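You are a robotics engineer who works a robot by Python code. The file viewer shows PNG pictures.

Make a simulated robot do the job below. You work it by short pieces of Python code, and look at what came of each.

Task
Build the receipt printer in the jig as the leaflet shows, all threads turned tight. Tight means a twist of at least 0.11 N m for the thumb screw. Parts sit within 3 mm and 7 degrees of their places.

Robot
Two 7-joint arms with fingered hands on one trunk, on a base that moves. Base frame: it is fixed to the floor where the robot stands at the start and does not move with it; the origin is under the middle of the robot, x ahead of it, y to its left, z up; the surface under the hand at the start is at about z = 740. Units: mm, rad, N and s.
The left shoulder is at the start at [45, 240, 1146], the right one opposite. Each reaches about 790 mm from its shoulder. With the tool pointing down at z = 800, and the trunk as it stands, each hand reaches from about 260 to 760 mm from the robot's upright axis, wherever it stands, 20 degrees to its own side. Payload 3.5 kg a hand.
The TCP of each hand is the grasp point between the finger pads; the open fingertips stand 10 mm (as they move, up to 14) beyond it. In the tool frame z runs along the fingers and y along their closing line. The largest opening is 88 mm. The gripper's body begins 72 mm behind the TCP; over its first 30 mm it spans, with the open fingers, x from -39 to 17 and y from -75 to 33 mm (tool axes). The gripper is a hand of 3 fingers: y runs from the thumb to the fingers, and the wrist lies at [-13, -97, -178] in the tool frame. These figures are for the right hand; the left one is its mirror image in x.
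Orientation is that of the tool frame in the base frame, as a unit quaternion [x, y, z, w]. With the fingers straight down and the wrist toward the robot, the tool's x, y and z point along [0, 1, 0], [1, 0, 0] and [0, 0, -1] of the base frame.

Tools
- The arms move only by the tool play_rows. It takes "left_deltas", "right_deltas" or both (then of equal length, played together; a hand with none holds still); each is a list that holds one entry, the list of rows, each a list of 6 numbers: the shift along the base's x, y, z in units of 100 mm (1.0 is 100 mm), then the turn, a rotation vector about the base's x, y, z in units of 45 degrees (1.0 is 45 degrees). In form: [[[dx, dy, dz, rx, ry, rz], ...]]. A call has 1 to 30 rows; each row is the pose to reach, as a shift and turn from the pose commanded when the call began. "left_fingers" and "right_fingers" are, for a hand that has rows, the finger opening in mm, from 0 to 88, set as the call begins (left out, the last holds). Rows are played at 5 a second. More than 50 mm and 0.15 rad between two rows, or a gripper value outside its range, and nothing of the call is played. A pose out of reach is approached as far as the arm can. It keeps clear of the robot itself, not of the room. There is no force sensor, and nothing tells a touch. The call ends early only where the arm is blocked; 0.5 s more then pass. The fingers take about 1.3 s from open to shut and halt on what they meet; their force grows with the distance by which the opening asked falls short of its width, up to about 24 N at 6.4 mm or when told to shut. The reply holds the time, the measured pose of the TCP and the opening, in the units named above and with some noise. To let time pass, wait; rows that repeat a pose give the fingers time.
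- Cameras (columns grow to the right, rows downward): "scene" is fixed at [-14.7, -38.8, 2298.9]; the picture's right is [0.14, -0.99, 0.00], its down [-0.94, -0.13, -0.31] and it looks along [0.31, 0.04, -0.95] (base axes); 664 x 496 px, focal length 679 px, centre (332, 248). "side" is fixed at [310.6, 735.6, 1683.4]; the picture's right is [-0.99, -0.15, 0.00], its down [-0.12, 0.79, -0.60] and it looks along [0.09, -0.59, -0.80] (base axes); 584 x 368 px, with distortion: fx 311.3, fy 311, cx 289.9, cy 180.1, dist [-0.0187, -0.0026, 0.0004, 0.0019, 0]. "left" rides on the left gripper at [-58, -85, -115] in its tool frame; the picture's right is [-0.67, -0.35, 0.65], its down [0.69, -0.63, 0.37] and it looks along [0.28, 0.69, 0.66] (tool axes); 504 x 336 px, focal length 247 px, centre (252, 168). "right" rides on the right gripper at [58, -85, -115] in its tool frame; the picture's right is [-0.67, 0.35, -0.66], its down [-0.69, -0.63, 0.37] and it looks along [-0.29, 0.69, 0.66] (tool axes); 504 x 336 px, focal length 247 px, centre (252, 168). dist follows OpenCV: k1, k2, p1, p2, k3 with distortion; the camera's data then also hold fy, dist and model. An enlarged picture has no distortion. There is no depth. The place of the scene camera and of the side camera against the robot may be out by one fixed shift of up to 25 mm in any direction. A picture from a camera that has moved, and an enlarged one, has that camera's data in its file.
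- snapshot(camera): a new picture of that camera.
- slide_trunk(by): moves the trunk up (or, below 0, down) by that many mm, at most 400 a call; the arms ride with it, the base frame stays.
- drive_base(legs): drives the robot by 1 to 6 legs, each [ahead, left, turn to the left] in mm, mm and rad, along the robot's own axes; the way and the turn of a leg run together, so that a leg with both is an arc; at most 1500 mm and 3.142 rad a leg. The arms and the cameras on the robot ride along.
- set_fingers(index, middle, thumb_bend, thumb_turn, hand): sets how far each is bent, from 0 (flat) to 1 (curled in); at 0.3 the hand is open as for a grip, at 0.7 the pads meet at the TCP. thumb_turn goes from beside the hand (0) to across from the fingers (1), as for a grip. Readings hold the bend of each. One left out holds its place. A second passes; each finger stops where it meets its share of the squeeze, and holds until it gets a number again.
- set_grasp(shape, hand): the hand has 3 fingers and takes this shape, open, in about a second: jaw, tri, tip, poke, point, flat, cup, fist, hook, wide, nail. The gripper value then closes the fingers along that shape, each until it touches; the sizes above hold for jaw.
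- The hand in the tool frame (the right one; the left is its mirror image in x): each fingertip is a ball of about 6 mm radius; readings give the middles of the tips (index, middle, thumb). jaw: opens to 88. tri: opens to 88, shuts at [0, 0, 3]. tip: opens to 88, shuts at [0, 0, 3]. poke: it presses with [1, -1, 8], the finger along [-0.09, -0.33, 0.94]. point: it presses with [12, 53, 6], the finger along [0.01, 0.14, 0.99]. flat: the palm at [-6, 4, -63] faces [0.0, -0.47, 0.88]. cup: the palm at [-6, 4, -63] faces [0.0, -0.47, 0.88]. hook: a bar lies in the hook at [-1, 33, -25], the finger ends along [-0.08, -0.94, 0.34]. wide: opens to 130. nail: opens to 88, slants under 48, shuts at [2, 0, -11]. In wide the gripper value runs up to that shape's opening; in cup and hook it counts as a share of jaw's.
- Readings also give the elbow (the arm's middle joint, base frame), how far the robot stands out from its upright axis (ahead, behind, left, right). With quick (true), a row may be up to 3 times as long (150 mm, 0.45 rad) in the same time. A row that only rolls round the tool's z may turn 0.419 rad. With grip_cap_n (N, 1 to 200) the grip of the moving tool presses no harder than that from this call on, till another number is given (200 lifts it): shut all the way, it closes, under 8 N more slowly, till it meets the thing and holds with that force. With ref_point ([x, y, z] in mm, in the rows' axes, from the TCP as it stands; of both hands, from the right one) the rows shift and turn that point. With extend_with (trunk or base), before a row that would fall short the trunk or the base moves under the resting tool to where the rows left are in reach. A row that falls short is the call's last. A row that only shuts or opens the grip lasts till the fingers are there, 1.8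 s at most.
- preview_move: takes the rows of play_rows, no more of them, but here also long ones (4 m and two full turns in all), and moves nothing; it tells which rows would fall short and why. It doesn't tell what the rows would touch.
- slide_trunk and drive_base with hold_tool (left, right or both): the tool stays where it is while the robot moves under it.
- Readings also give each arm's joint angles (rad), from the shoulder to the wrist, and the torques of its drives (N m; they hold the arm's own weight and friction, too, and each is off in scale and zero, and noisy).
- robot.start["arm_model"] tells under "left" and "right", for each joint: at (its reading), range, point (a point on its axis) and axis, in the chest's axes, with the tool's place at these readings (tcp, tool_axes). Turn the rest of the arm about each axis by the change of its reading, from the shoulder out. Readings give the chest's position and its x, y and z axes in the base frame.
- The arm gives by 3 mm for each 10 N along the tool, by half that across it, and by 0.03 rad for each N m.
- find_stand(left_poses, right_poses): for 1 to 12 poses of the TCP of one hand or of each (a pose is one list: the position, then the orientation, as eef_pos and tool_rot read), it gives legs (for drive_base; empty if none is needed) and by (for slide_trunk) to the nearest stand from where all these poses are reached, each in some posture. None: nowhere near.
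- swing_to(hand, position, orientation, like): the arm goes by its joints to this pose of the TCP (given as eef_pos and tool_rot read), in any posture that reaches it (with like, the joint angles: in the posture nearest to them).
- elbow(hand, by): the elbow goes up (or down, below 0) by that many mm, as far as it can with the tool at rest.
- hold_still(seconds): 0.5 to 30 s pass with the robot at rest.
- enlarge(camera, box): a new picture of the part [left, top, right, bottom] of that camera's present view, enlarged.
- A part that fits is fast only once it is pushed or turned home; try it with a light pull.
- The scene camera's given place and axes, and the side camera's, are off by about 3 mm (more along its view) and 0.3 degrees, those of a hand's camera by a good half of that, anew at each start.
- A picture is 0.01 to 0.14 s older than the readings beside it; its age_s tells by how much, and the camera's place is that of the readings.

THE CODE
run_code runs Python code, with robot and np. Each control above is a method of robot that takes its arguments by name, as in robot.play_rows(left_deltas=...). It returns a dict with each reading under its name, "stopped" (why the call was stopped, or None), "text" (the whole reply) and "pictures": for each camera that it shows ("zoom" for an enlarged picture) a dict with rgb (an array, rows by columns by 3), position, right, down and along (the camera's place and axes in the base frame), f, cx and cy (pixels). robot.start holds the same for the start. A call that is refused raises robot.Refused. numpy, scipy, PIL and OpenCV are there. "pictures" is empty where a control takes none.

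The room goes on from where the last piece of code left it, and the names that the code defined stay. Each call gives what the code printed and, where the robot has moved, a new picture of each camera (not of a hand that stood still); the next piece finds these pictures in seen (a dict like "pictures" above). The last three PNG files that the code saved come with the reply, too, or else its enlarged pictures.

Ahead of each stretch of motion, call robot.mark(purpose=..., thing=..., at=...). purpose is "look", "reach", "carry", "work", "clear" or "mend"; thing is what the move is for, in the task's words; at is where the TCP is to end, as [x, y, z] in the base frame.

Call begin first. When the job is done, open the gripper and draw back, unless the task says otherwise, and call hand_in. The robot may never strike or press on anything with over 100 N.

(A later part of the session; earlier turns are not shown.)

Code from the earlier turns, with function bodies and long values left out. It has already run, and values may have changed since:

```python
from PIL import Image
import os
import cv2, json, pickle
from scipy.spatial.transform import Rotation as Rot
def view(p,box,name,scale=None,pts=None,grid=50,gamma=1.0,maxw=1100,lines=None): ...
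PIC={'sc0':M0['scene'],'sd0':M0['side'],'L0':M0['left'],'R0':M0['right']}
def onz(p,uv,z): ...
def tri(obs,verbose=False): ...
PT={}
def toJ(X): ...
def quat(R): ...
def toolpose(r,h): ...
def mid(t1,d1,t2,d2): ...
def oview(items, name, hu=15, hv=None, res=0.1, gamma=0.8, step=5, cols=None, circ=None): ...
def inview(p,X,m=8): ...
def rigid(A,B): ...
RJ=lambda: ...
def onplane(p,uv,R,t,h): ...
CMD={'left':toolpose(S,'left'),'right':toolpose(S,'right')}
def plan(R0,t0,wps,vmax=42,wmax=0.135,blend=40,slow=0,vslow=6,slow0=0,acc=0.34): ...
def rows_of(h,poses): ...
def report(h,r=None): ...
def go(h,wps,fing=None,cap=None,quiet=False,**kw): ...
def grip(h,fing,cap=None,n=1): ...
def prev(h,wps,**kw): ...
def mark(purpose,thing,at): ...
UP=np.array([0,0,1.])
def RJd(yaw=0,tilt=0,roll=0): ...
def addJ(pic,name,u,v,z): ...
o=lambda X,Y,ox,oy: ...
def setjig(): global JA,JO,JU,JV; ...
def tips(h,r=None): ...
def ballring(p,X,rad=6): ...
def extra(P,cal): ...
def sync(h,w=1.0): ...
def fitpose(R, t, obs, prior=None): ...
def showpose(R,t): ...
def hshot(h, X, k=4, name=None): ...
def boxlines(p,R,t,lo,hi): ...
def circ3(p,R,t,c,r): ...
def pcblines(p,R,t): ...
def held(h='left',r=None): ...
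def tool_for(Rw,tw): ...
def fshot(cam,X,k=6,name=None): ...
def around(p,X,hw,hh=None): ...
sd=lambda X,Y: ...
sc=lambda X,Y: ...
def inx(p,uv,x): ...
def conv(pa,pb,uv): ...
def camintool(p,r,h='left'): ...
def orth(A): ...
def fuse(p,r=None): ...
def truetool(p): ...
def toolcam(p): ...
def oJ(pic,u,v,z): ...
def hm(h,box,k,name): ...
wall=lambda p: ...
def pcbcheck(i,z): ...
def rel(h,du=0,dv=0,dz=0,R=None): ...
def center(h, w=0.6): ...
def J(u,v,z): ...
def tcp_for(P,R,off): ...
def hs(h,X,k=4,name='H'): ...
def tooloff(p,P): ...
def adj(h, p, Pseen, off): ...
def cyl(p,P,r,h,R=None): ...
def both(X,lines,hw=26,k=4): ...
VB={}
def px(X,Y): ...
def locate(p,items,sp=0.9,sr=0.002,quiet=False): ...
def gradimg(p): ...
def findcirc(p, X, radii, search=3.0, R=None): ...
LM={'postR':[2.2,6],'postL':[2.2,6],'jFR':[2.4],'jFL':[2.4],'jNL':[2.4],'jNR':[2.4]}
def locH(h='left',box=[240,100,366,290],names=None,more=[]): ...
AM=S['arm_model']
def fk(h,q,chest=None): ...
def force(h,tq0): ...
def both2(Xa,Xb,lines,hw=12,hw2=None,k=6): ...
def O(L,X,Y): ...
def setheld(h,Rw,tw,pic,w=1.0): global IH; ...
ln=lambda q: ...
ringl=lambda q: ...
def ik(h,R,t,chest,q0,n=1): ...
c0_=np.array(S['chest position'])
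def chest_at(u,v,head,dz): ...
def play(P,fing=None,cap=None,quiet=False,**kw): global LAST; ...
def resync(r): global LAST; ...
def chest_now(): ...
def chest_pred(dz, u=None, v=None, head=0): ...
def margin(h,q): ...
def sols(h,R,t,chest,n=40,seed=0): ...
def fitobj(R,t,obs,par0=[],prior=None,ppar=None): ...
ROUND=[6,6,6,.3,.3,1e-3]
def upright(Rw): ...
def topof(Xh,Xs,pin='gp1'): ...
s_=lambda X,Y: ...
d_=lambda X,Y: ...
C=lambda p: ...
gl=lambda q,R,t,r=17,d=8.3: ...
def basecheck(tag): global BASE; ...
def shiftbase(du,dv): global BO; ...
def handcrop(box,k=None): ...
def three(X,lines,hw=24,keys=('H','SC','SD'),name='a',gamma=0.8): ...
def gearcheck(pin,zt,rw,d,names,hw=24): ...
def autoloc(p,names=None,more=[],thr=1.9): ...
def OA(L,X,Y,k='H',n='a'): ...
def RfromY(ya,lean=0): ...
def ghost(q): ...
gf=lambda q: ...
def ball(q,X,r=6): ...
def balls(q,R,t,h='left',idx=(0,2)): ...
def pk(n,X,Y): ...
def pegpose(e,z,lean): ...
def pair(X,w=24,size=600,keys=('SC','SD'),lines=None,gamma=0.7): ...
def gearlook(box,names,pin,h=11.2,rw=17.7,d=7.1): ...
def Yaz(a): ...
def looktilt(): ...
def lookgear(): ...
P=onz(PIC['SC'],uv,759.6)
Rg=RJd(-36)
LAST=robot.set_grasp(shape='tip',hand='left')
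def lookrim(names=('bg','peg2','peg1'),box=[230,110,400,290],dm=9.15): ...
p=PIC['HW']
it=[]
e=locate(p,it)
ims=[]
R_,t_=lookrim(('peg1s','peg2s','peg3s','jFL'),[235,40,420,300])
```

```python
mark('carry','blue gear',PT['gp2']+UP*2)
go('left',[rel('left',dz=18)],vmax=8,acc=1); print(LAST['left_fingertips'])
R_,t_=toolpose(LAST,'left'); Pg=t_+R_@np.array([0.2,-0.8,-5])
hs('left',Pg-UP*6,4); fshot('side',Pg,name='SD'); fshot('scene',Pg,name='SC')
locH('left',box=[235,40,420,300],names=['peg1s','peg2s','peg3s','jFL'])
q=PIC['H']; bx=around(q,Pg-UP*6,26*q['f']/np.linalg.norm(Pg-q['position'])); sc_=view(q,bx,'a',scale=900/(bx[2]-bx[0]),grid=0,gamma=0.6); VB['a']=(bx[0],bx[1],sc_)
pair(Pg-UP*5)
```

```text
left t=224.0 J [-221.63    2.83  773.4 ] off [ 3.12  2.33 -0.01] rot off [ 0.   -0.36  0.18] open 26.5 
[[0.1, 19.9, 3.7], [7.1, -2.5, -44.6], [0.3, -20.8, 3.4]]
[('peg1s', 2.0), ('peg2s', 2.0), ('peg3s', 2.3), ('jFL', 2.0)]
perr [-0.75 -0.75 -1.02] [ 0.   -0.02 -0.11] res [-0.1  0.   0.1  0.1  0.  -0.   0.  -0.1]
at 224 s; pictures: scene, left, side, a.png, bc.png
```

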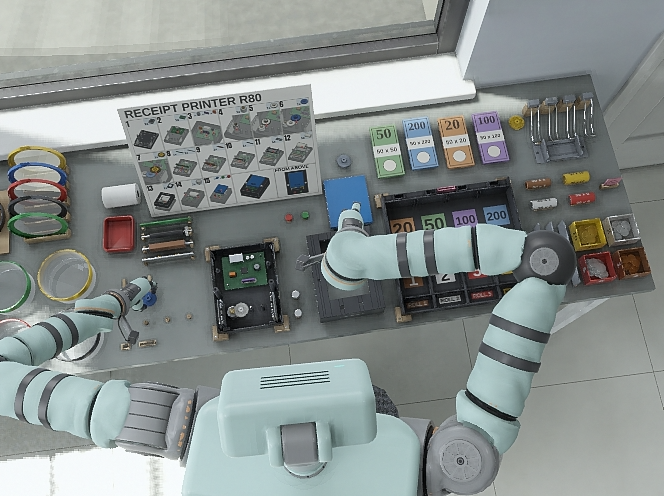

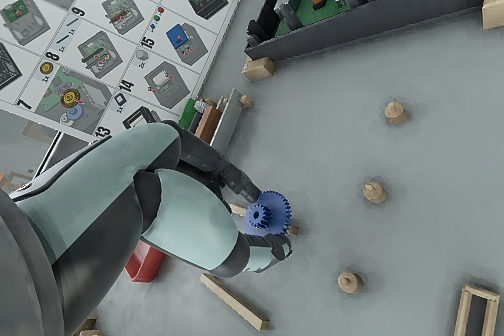

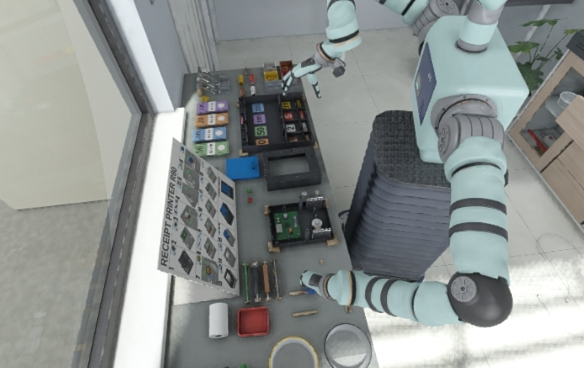

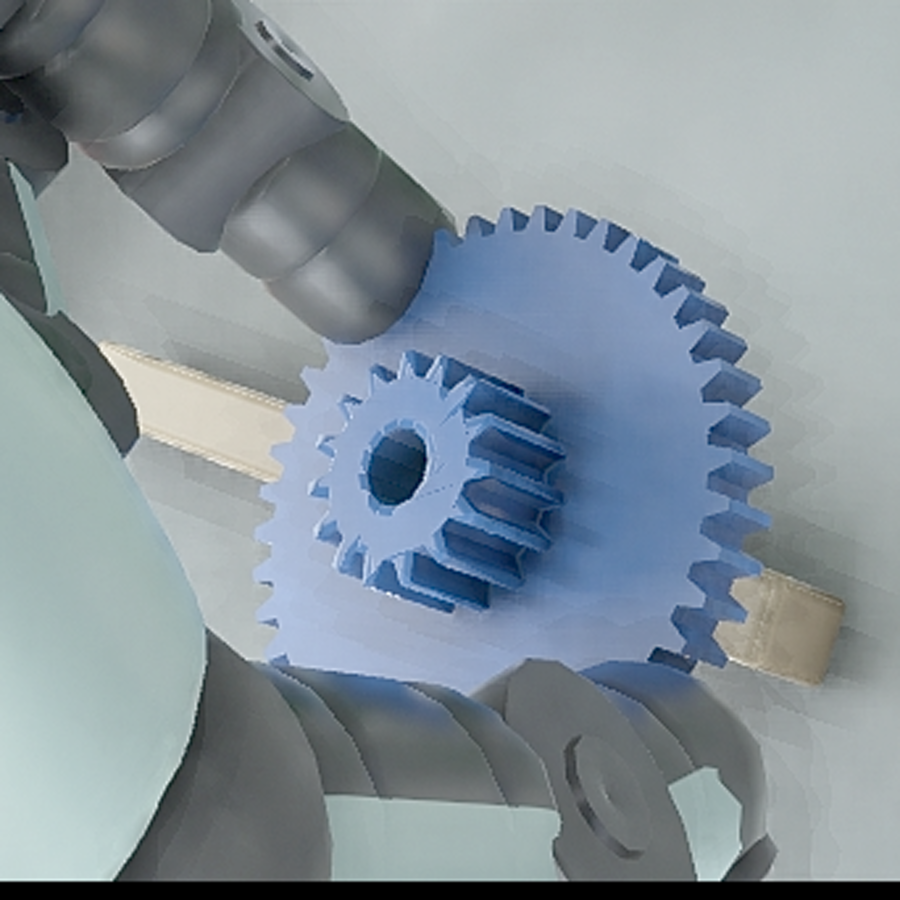

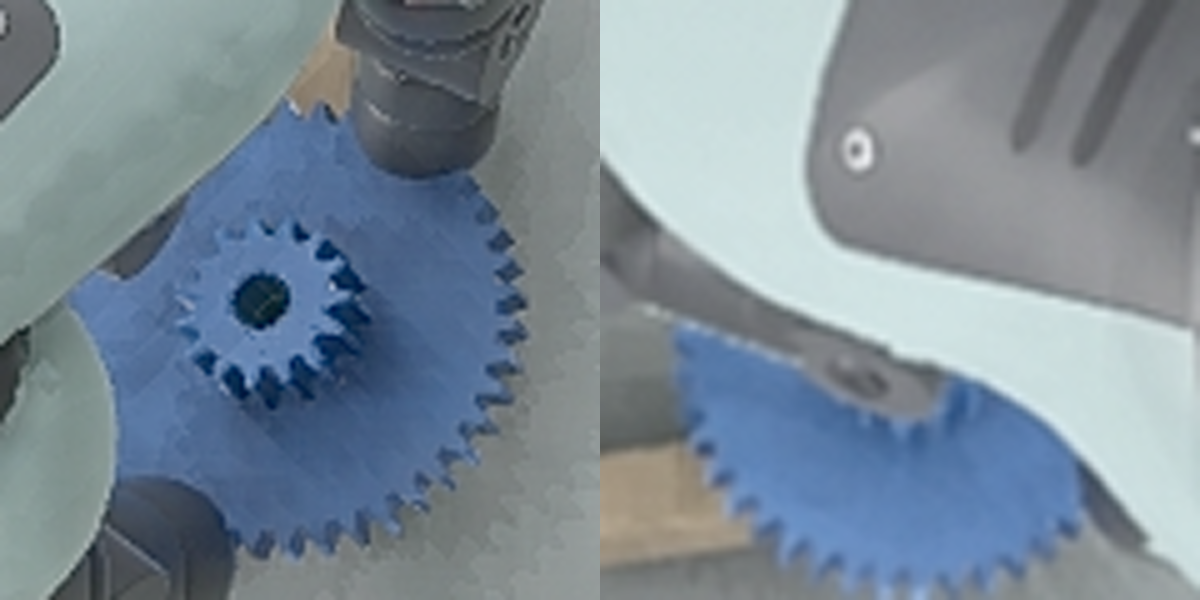

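```python
wt=[(470,217),(504,208),(539,206),(573,209),(607,220),(637,238),(665,261),(689,290),(707,324),(722,362),(731,406),(734,451),(731,498),(305,369),(287,405),(272,446),(262,487),(256,531),(255,575),(258,615)]
pt_=[(406,353),(441,356),(470,377),(486,414),(372,369),(341,402),(319,443),(310,490),(315,535),(335,569),(366,586),(404,584)]
obs=[OA(lambda p:('c',17.7,-p[0]),*x) for x in wt]+[OA(lambda p:('c',p[1],0),*x) for x in pt_]+[OA((0,0,0),394,466)]+[OA((0,0,0),263,300,'SC','b')]*2+[OA(('c',17.7,-11.2),*x,'SD','c') for x in [(183,556),(212,575),(150,528),(385,590),(420,575),(458,548)]]
Rw,tw=fitobj(RJ(),Pg,obs,[7.1,6.65],ROUND,[0.3,0.3])
R_,t_=truetool('H'); print(tooloff('H',tw),'wheel mid',tooloff('H',tw-Rw[:,2]*9.1),'axis in tool',R_.T@Rw[:,2])
setheld('left',Rw,tw,'H',w=0.0)
Rt=Rot.from_rotvec(UP*np.radians(22)).as_matrix()@upright(Rw); Pt=PT['gp2']+UP*(11.2+4)
t1,R1=tool_for(Rt,Pt); print(toJ(t1))
Rc,tc=CMD['left']
w=[(tc+UP*20,Rc),(J(-110,-45,838),R1),(J(*toJ(t1)[:2],838),R1),(t1,R1)]
r=prev('left',w,blend=25,vmax=36,slow=12)
if 'every row' in r['text'] and np.degrees(np.arccos(Rw[2,2]))<6:
    go('left',w,blend=25,vmax=36,slow=12)
    print(LAST['left_fingertips'])
    Rw,tw=gearlook([230,60,440,200],['gp3','postR','jNR'],'gp2')
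```

```text
res/sigma [ 0.   0.2 -0.1  0.4  0.4  0.1  0.5  0.8  0.3  0.6  0.3  0.  -0.5 -0.3  0.   0.1  0.1  0.1  0.1  0.5 -0.   0.1  0.4 -0.3 -0.8 -1.4 -0.7 -0.3  0.6  0.9  0.5  0.3  1.7
  0.7  0.6  0.5  0.6  0.5 -0.   0.5 -0.1 -0.1 -0.5 -1.3] par [7.23 6.67]
J [-224.31    1.6   777.01] rot [-0.16 -0.35 -0.  ]
[ 0.45 -0.41 -4.86] wheel mid [ 0.44 -0.42  4.24] axis in tool [ 0.  0. -1.]
true-aim [ 1.08  1.16 -1.25] [-0.05 -0.39  0.04]
in hand [ 0.45 -0.41 -4.86]
[  7.99 -55.01 796.52]
13 rows: every row is in reach
left fingertips at the last pose, as now bent (base frame): [[342.0, 195.0, 791.0], [319.0, 201.0, 839.0], [301.0, 193.0, 792.0]]
left t=227.0 J [  9.78 -53.97 795.8 ] off [ 1.79  1.03 -0.72] rot off [-0.22 -0.07 -0.21] open 25.9 
[[-0.4, 19.5, 3.8], [7.1, -2.5, -44.6], [0.1, -20.2, 3.2]]
[('gp3', 3.0), ('postR', 2.4)]
perr [-0.11 -0.    1.28] [-0.01 -0.05  0.03] res [ 0.1  0.  -0.1 -0. ]
top by hand pose [  9.1  -54.28 803.04] scene [ 10.12 -55.45 803.04] 2.1 hand pic [  9.16 -54.37 803.04] 3.8
bore bottom [  9.11 -54.3  791.84] pin [  7.46 -55.3  786.18]
at 227 s; pictures: scene, left, side, a.png
```

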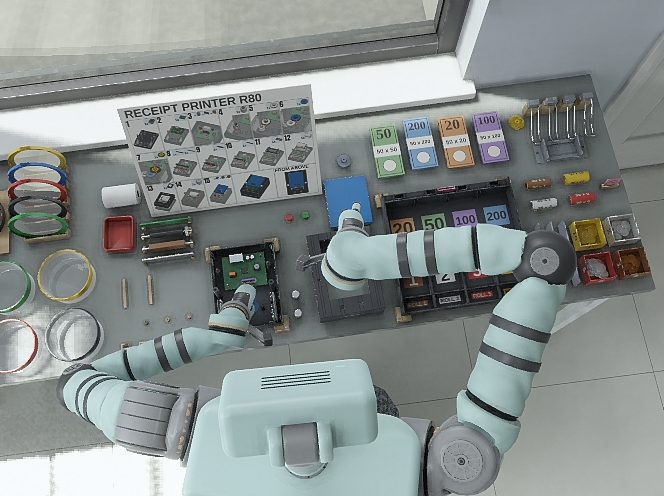

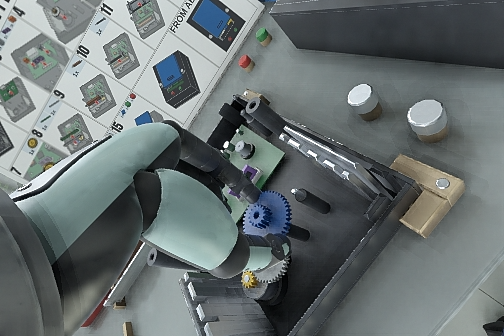

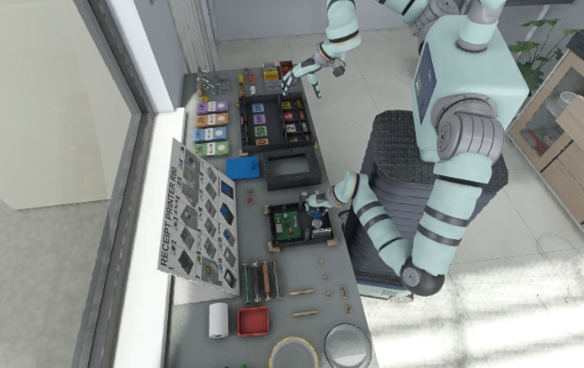

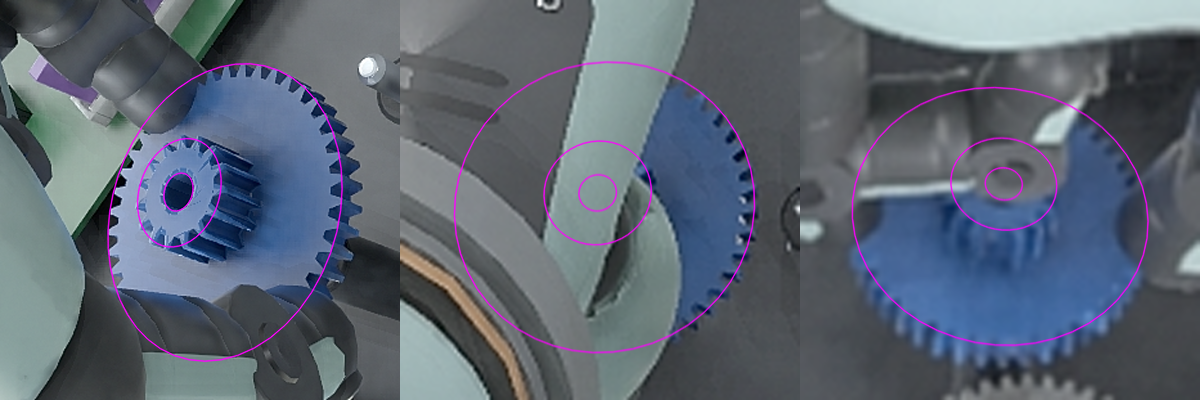

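```python
go('left',[rel('left',du=-1.4,dv=-0.9,dz=-3.9)],vmax=4)
BB=[135,85,460,280]
Rw,tw=gearlook(BB,['gp3','postR','jNR','postL'],'gp2')
```

```text
left t=228.1 J [  6.89 -53.53 791.8 ] off [ 0.3   2.38 -0.82] rot off [-0.22 -0.07 -0.21] open 25.9 
[('gp3', 2.7), ('postR', 2.2), ('jNR', 3.2), ('postL', 2.2)]
perr [-0.42 -1.4   1.61] [ 0.06 -0.02 -0.15] res [ 0.2 -0.3 -0.3 -0.1  0.   0.3  0.   0. ]
top by hand pose [  6.97 -55.43 797.77] scene [  7.57 -57.8  797.77] 2.0 hand pic [  6.67 -55.44 797.77] 3.7
bore bottom [  6.97 -55.46 786.57] pin [  7.46 -55.3  786.18]
at 228 s; pictures: scene, left, side, a.png
```

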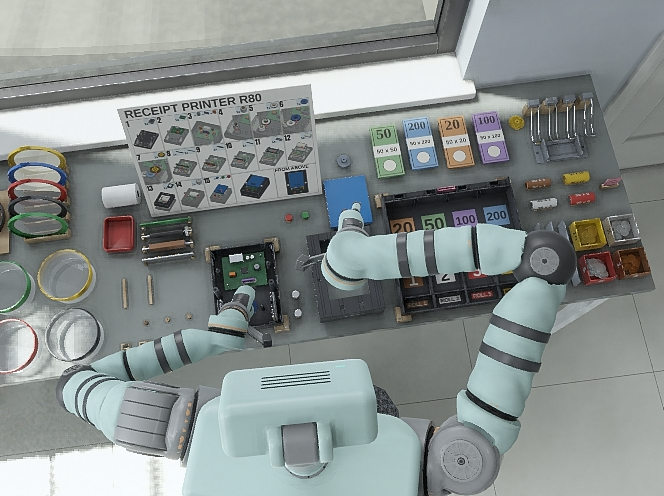

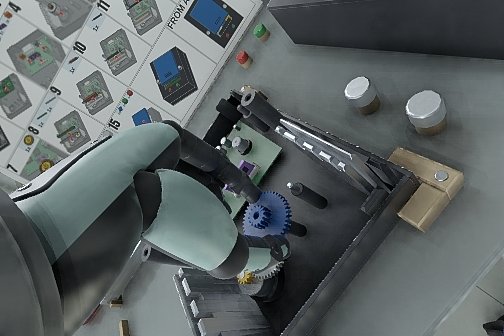

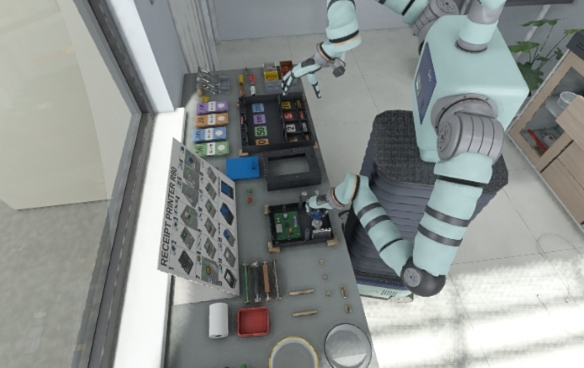

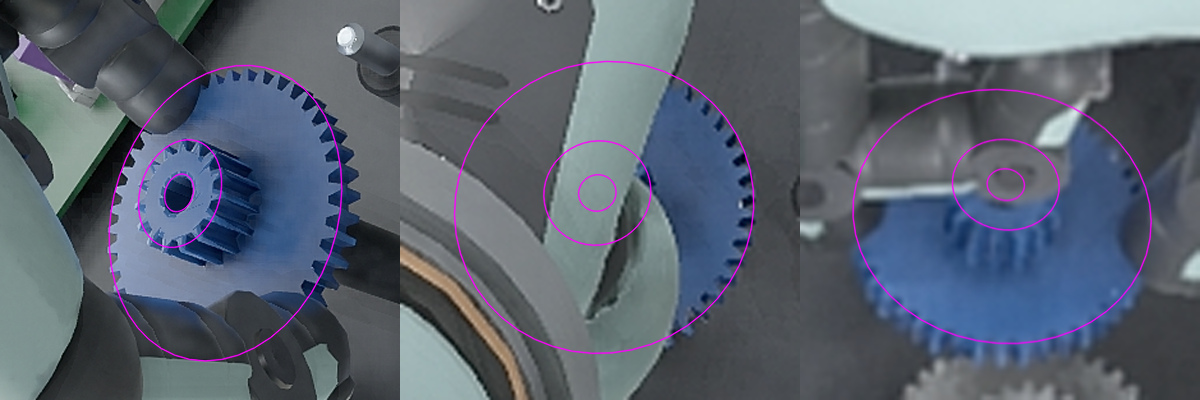

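```python
TQ0=np.array(LAST['left_joint torques'])
play({'left':[rel('left',du=0.6,dz=-0.3),rel('left',du=0.6,dz=-2),rel('left',du=0.6,dz=-4)]})
print(force('left',TQ0),LAST['left_fingertips'])
Rw,tw=gearlook(BB,['gp3','postR','jNR','postL'],'gp2')
```

```text
left t=229.2 J [  8.73 -54.7  787.5 ] off [ 1.54  1.2  -1.12] rot off [-0.16 -0.17 -0.21] open 24.0 
[ 0.8   0.83 -0.11] [[-0.4, 19.5, 3.8], [7.1, -2.5, -44.6], [0.0, -19.8, 3.5]]
[('gp3', 2.6), ('postR', 2.2), ('jNR', 3.1)]
perr [-0.69 -1.36  1.26] [ 0.13 -0.   -0.18] res [ 0.2 -0.3 -0.2 -0.   0.   0.4]
top by hand pose [  7.16 -55.82 794.29] scene [  7.81 -57.73 794.29] 2.2 hand pic [  7.43 -56.47 794.29] 4.0
bore bottom [  7.16 -55.84 783.09] pin [  7.46 -55.3  786.18]
at 229 s; pictures: scene, left, side, a.png
```

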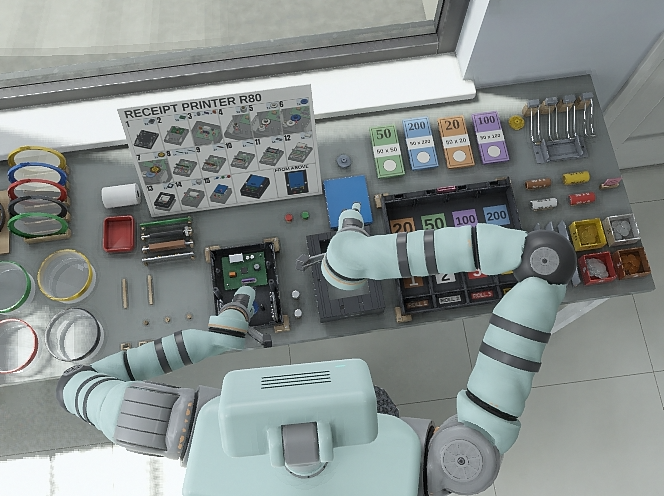

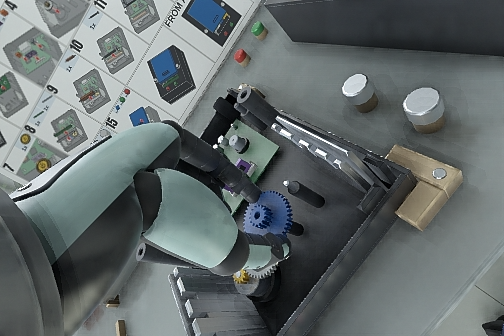

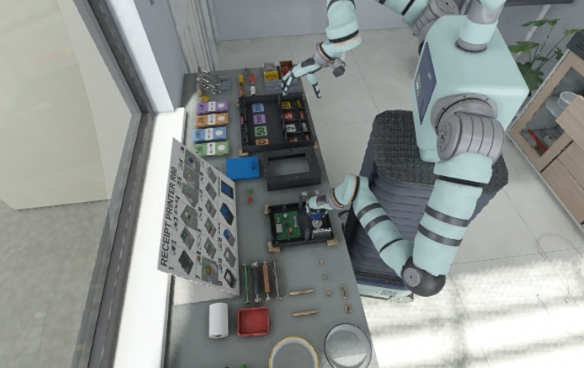

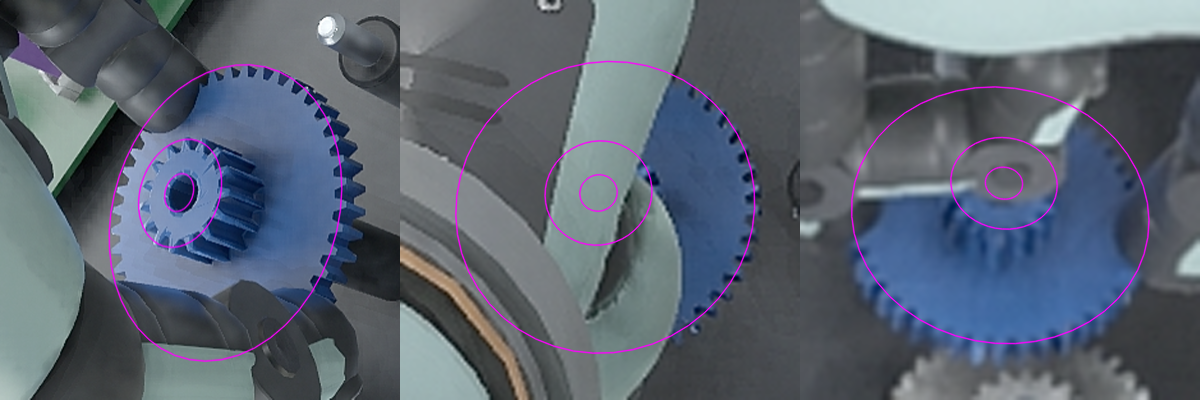

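```python
go('left',[rel('left',du=0.3,dv=0.3,dz=-7.6)],vmax=2.6,acc=1)
print(force('left',TQ0),LAST['left_fingertips'])
Rw,tw=gearlook(BB,['gp3','postR','jNR','postL'],'gp2')
```

```text
left t=230.9 J [  8.11 -56.08 779.3 ] off [ 0.62 -0.48 -1.72] rot off [-0.16 -0.17 -0.21] open 23.9 
[ 0.47 -0.25  1.68] [[-0.4, 19.5, 3.8], [7.1, -2.5, -44.6], [0.2, -20.5, 3.8]]
[('gp3', 3.3), ('jNR', 3.3)]
perr [-0.62  0.29  0.97] [ 0.17  0.01 -0.21] res [-0.1 -0.4  0.   0.3]
top by hand pose [  7.05 -55.4  785.64] scene [  7.69 -57.66 785.64] 2.1 hand pic [  7.89 -55.44 785.64] 2.4
bore bottom [  7.05 -55.43 774.44] pin [  7.46 -55.3  786.18]
at 231 s; pictures: scene, left, side, a.png
```

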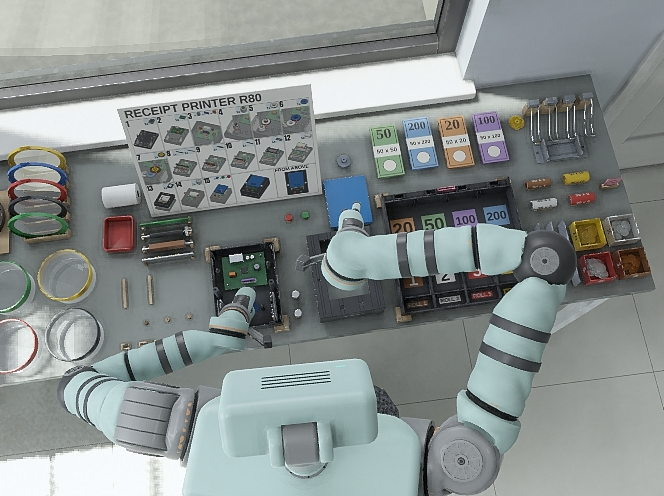

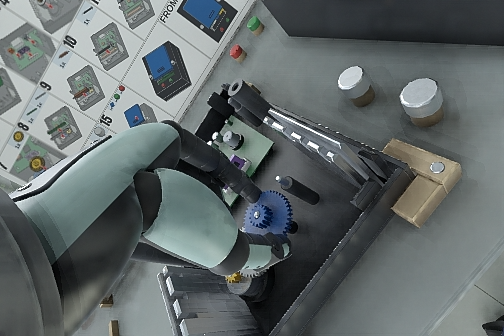

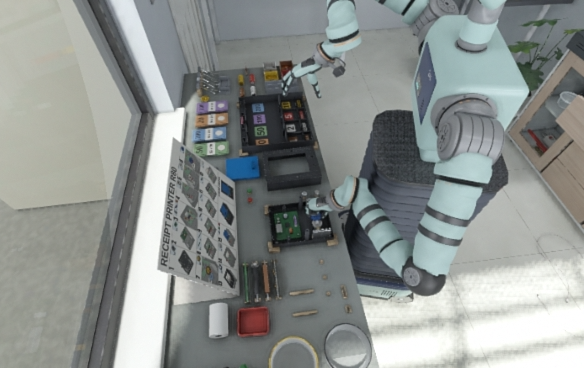

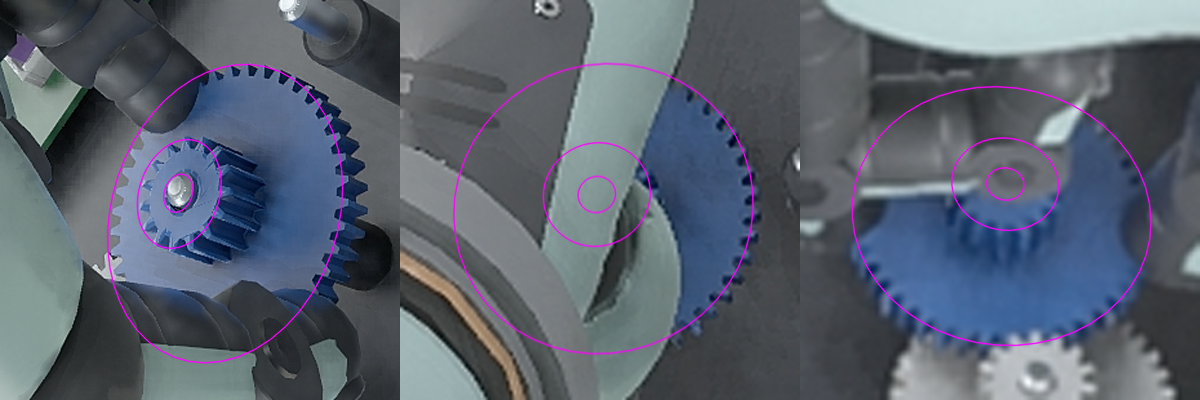

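```python
mark('clear','blue gear',CMD['left'][1]+UP*50)
grip('left',41,5)
X=PT['gp2']-UP*1.5
hs('left',X-UP*5,5); fshot('side',X,name='SD'); fshot('scene',X,name='SC')
locH('left',box=BB,names=['gp3','postR','jNR','postL'])
q=PIC['H']; bx=around(q,X-UP*5,22*q['f']/np.linalg.norm(X-q['position'])); sc_=view(q,bx,'a',scale=800/(bx[2]-bx[0]),grid=0,gamma=0.6,lines=gl(q,RJ(),X,17.7,7.1)); VB['a']=(bx[0],bx[1],sc_)
pair(X-UP*7-JU*8,w=30,lines=lambda q:gl(q,RJ(),X,17.7,7.1))
```

```text
left t=232.3 J [  7.67 -56.16 779.1 ] off [ 0.18 -0.55 -1.92] rot off [-0.16 -0.17 -0.21] open 41.0 
[('gp3', 3.2), ('jNR', 3.2)]
perr [-0.77  0.29  0.82] [ 0.17  0.01 -0.19] res [-0.1 -0.3  0.   0.3]
at 232 s; pictures: scene, left, side, a.png, bc.png
```

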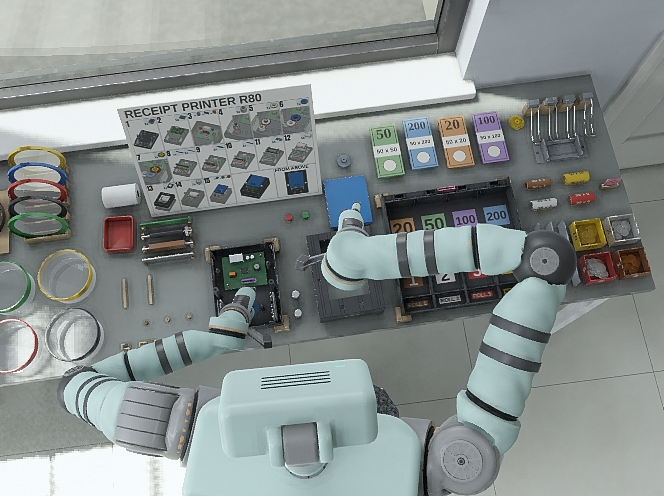

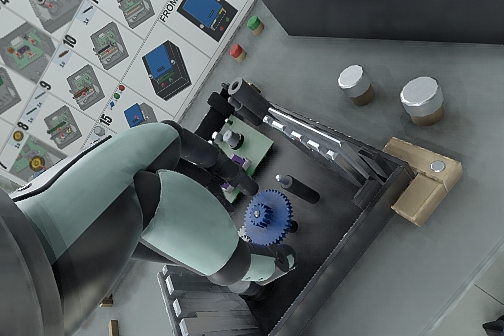

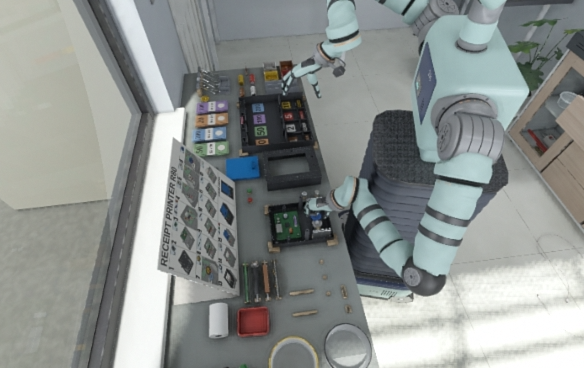

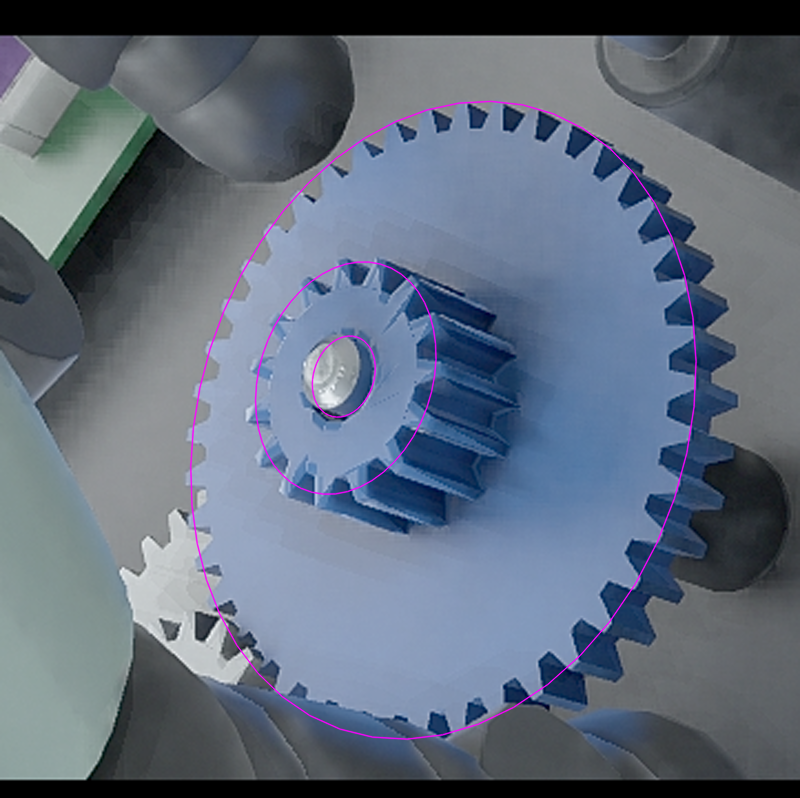

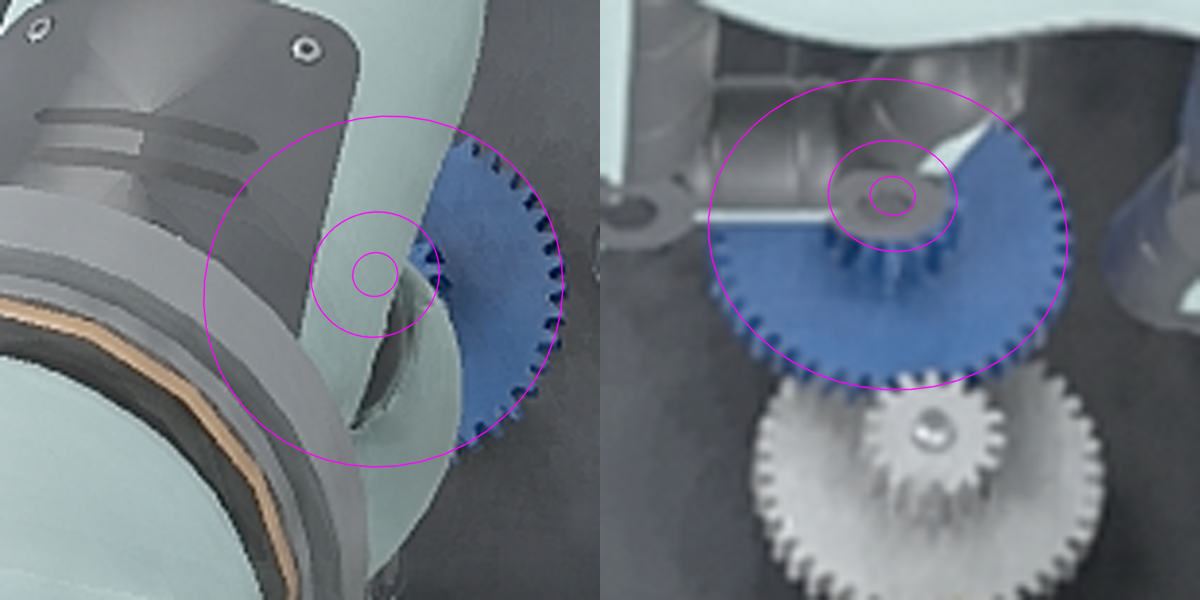

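```python
X=J(729,337,748)
fshot('scene',X,name='SCy'); fshot('side',X,name='SDy')
pair(X,w=45,keys=('SCy','SDy'),gamma=0.9)
fshot('scene',J(780,290,748),k=3,name='SCw'); oview([('SCw',770,280,745)],'o',hu=170,hv=130,res=0.33,step=20)
print(sorted(PIC.keys()))
```

```text
['H', 'HW', 'L0', 'L1', 'L10', 'L2', 'L3', 'L4', 'L4b', 'L5', 'L6', 'L6b', 'L7', 'L8', 'L9', 'L9b', 'LA', 'Lbg', 'LwF', 'Lwg', 'R0', 'SC', 'SCp', 'SCw', 'SCy', 'SD', 'SDp', 'SDw', 'SDy', 'Z', 'sc0', 'sc0b', 'sc1', 'sc4', 'sc5', 'sc6', 'sc7', 'sc8', 'sc9', 'scA', 'scB', 'scC', 'scD', 'scE', 'scF', 'scG', 'scR', 'sd0', 'sd0b', 'sd1', 'sd1b', 'sd4', 'sd5', 'sd6', 'sd7', 'sd8', 'sd9', 'sdA', 'sdB', 'sdC', 'sdD', 'sdE', 'sdF', 'sdG', 'sdR']
at 232 s; pictures: bc.png, o.png
```

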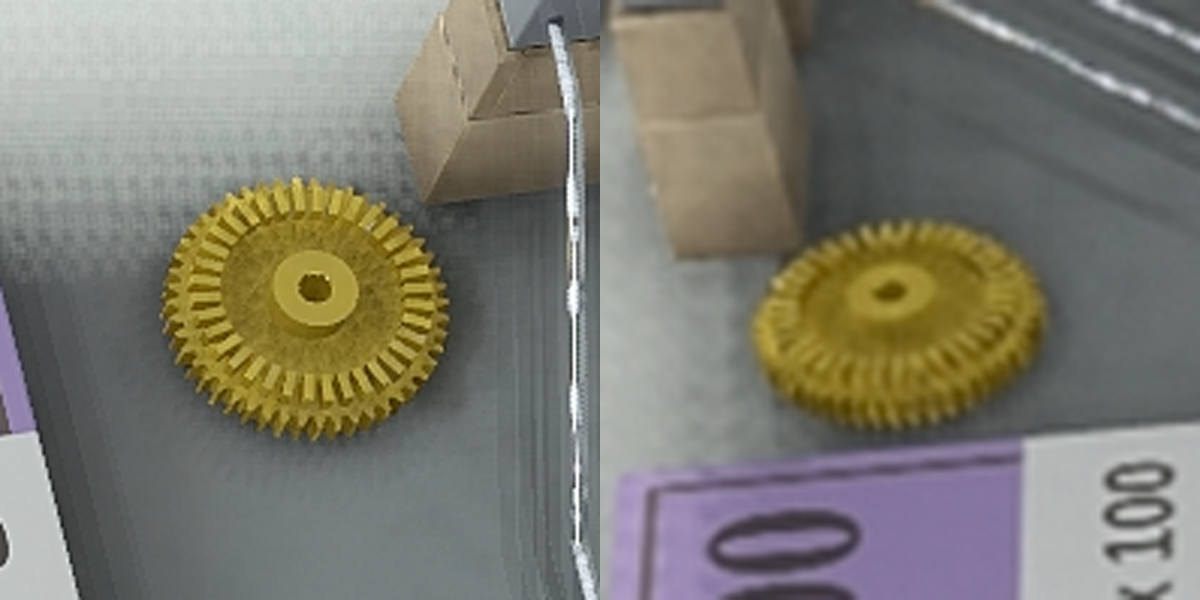

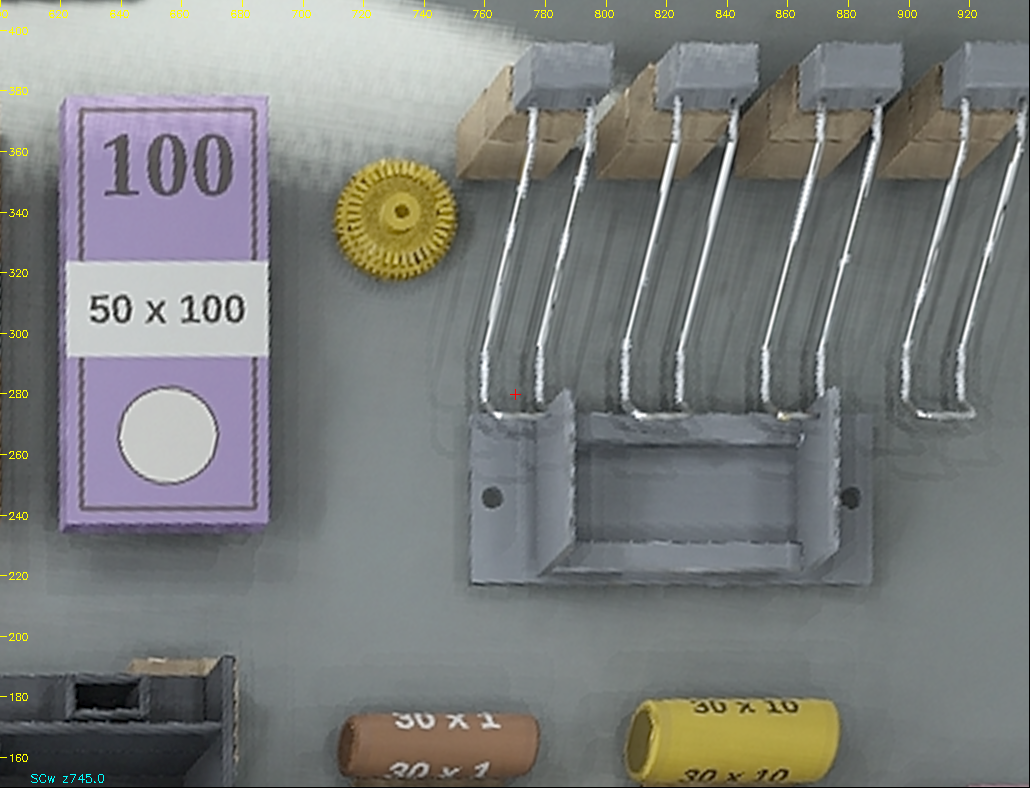

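```python
Ph=tri([('SCy',pk('b',314,288)),('SDy',pk('c',290,291))],True); print('hub top',toJ(Ph))
Pw=tri([('SCy',pk('b',306,309)),('SDy',pk('c',300,325))],True); print('outline centre',toJ(Pw))
Pc=tri([('SCy',pk('b',312,296)),('SDy',pk('c',294,302))],True); print('crown centre',toJ(Pc))
ims=[]
for k in('SCy','SDy'):
    q=PIC[k]; bx=around(q,Ph-UP*4,25*q['f']/np.linalg.norm(Ph-q['position']))
    B=Ph.copy(); B[2]=740.3
    L=[circ3(q,RJ(),B,(0,0,0),20),(circ3(q,RJ(),B,(0,0,4),20),(0,255,255)),(circ3(q,RJ(),B,(0,0,7.5),17.5),(255,0,0)),(circ3(q,RJ(),B,(0,0,7.5),13.5),(255,0,0)),(circ3(q,RJ(),Ph,(0,0,0),6),(0,255,0))]
    view(q,bx,'t',scale=550/(bx[2]-bx[0]),grid=0,gamma=0.9,lines=L); a=cv2.resize(np.array(Image.open('t.png')),(550,550))
    view(q,bx,'t',scale=550/(bx[2]-bx[0]),grid=0,gamma=0.9); ims.append(np.vstack([a,cv2.resize(np.array(Image.open('t.png')),(550,550))]))
os.remove('t.png'); Image.fromarray(np.hstack(ims)).save('b.png')
# leaflet step 7 from the hand camera
q=robot.enlarge(camera='left',box=[5,130,75,190])['pictures']['zoom']; Image.fromarray(cv2.resize(q['rgb'],None,fx=1.6,fy=1.6,interpolation=cv2.INTER_CUBIC)).save('lf.png')
```

```text
[ 904.07 -385.26  749.28] res [ 0.  -0.1  0.2  0.1]
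hub top [730.79 338.2  749.28]
[ 904.19 -385.73  743.09] res [ 0.  -0.1  0.2  0.1]
outline centre [731.28 338.18 743.09]
[ 904.01 -385.53  747.18] res [ 0.  -0.1  0.2  0.1]
crown centre [731.03 338.07 747.18]
at 232 s; pictures: b.png, lf.png
```

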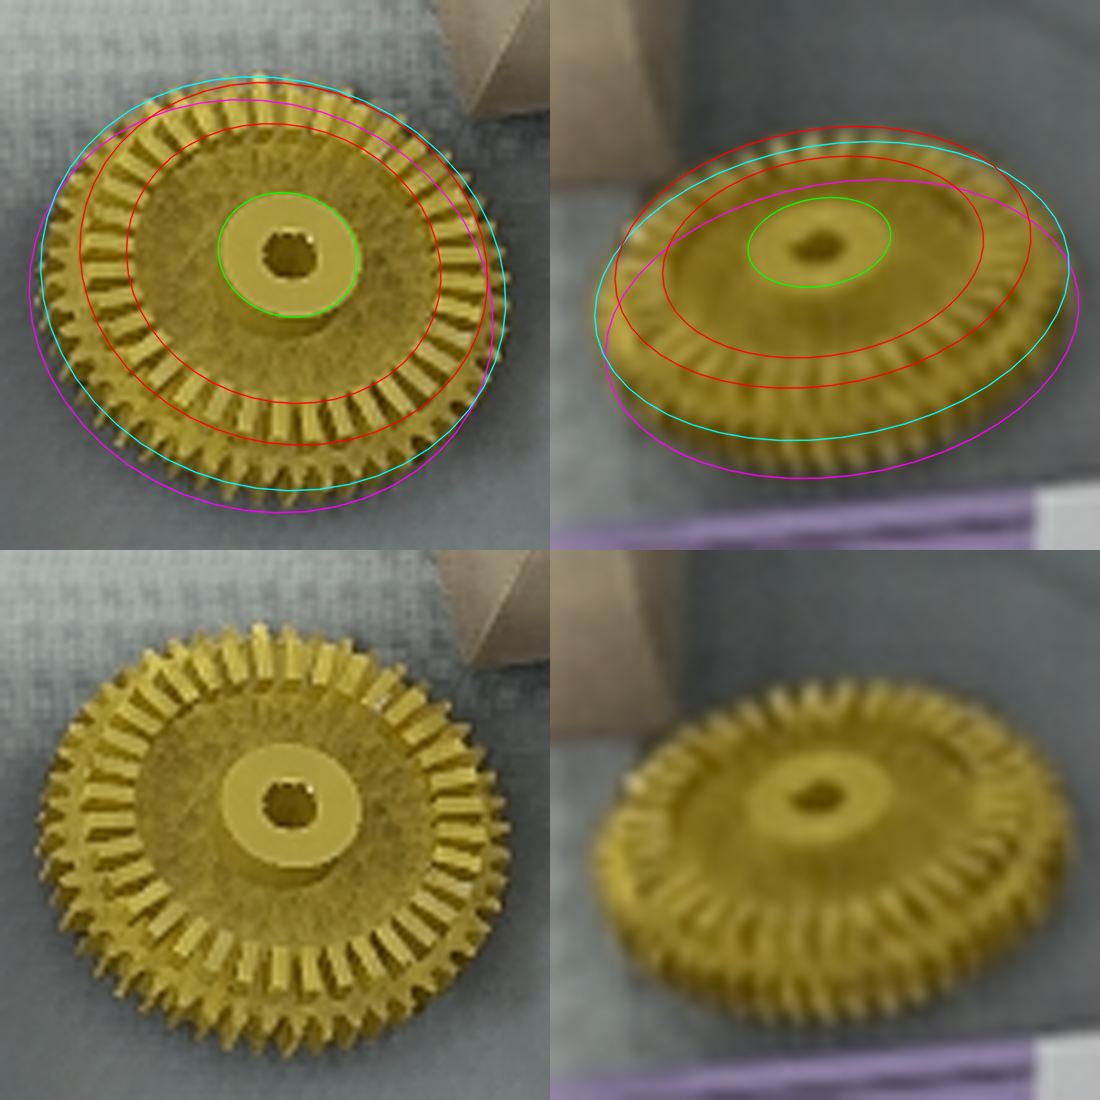

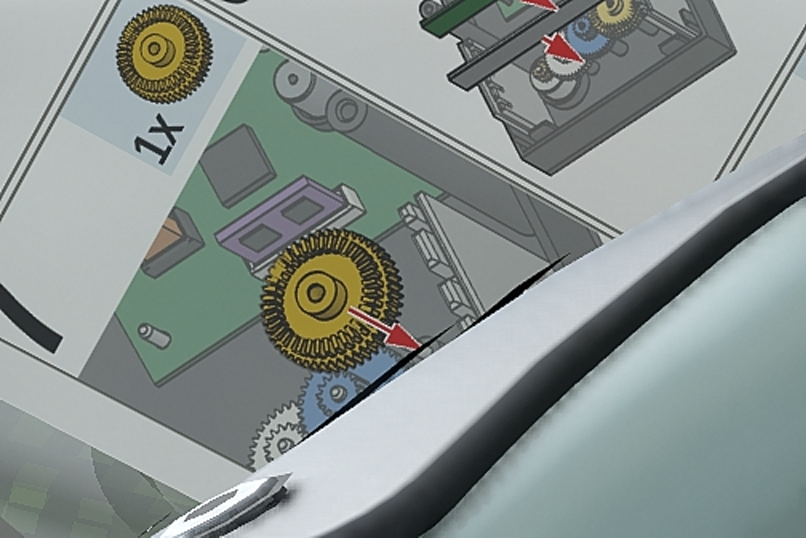

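```python
X=J(820,247,755)
fshot('scene',X,name='SCc'); fshot('side',X,name='SDc')
for k,n in(('SCc','b'),('SDc','c')):
    q=PIC[k]; bx=around(q,X,85*q['f']/np.linalg.norm(X-q['position'])); sc_=view(q,bx,n,scale=1000/(bx[2]-bx[0]),grid=0,gamma=0.8); VB[n]=(bx[0],bx[1],sc_)
```

```text
at 232 s; pictures: b.png, c.png
```

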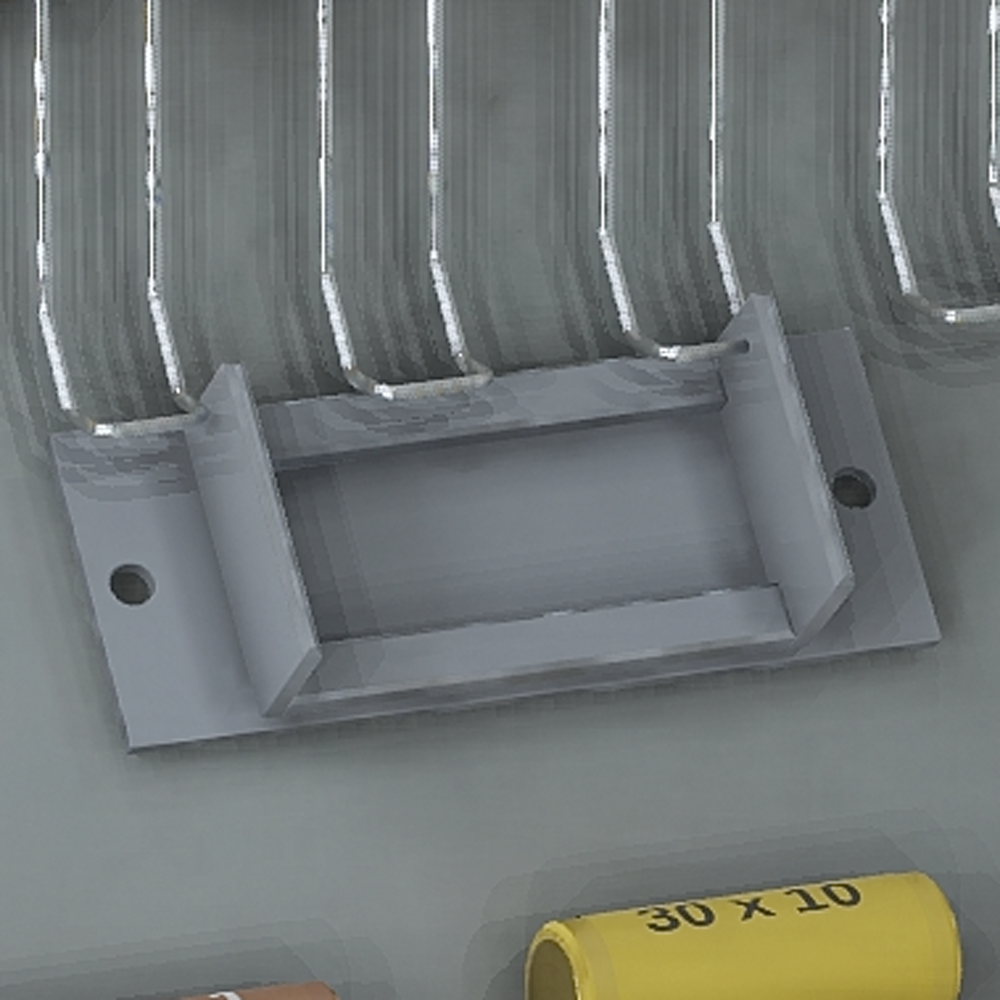

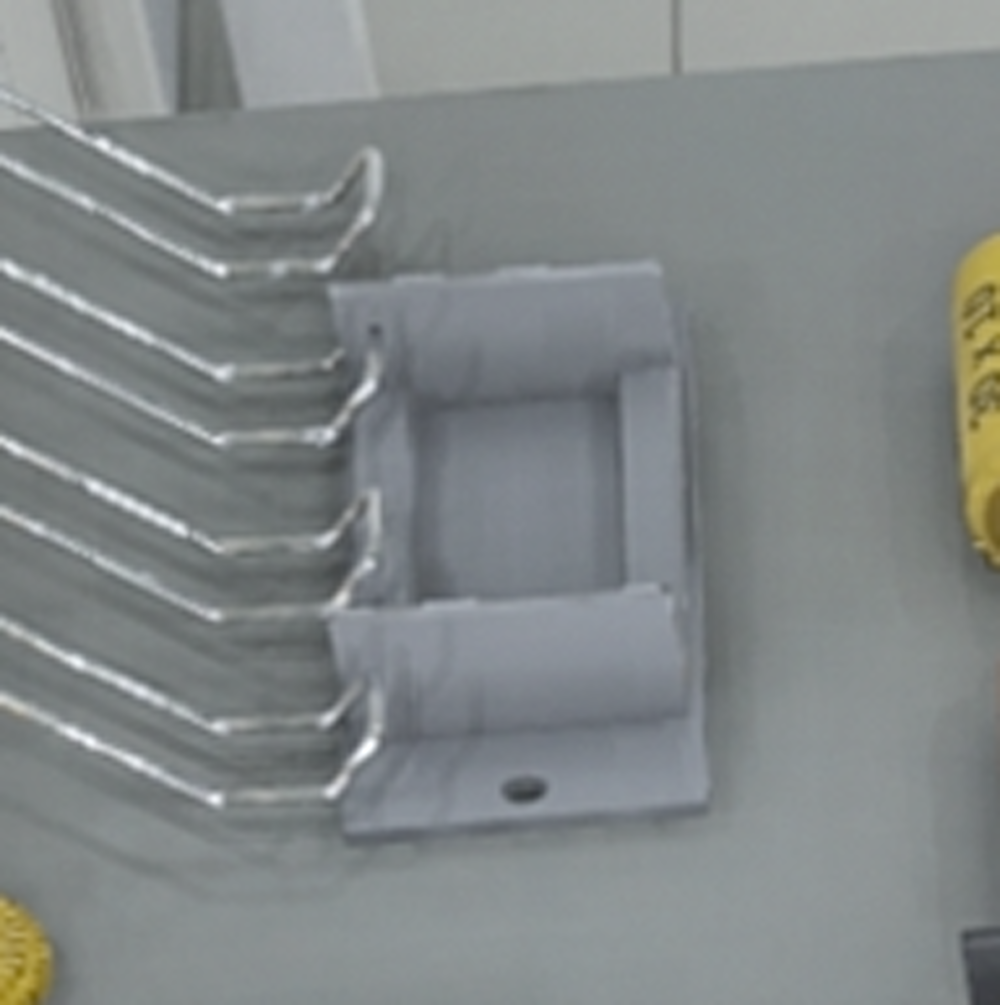

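```python
for n,b,c in(('plate NL',(130,747),(708,806)),('plate FL',(50,434),(347,828)),('holeL',(132,584),(524,789)),('wallL top far',(228,364),(330,615)),('wallL top near',(308,648),(671,594)),('wallR top far in',(756,294),(330,290)),('wallR top near in',(838,574),(660,270))):
    print(n,toJ(tri([('SCc',pk('b',*b)),('SDc',pk('c',*c))])).round(1))
for n,b,z in(('plate NR',(941,638),743.5),('plate FR',(848,326),743.5),('holeR',(854,488),743.5),('wallR out far',(770,293),768),('wallR out near',(853,573),768)):
    print(n,toJ(onz(PIC['SCc'],pk('b',*b),z)).round(1))
print(c0_, chest_now()[1], np.array(AM['left']['range']).T, np.array(AM['right']['range']).T)
qL=np.array(LAST['left_joint angles']); qR=np.array(LAST['right_joint angles']); print(qL,qR)
```

```text
plate NL [756.2 218.7 742.8]
plate FL [755.9 273.6 744.5]
holeL [763.1 246.3 743.5]
wallL top far [777.7 271.4 767.3]
wallL top near [778.4 221.1 766.5]
wallR top far in [864.  271.7 766.4]
wallR top near in [864.  221.5 766.3]
plate NR [888.4 218.5 743.5]
plate FR [888.1 274.4 743.5]
holeR [881.6 246.2 743.5]
wallR out far [865.5 270.8 768. ]
wallR out near [865.9 221.2 768. ]
[  14.5    2.6 1148.6] [  -9.1    1.4 1224.7] [[-1.15 -0.4  -2.57  0.03 -2.86 -2.86 -3.  ]
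 [ 2.97  2.57  2.57  2.51  2.86  2.86  3.  ]] [[-1.15 -0.4  -2.57  0.03 -2.86 -2.86 -3.  ]
 [ 2.97  2.57  2.57  2.51  2.86  2.86  3.  ]]
[ 0.12  0.81 -0.89  2.16  0.34 -1.47  1.64] [ 1.92  0.74 -1.5   2.13 -2.47  1.75 -1.82]
at 232 s; pictures: none, as the robot has not moved
```

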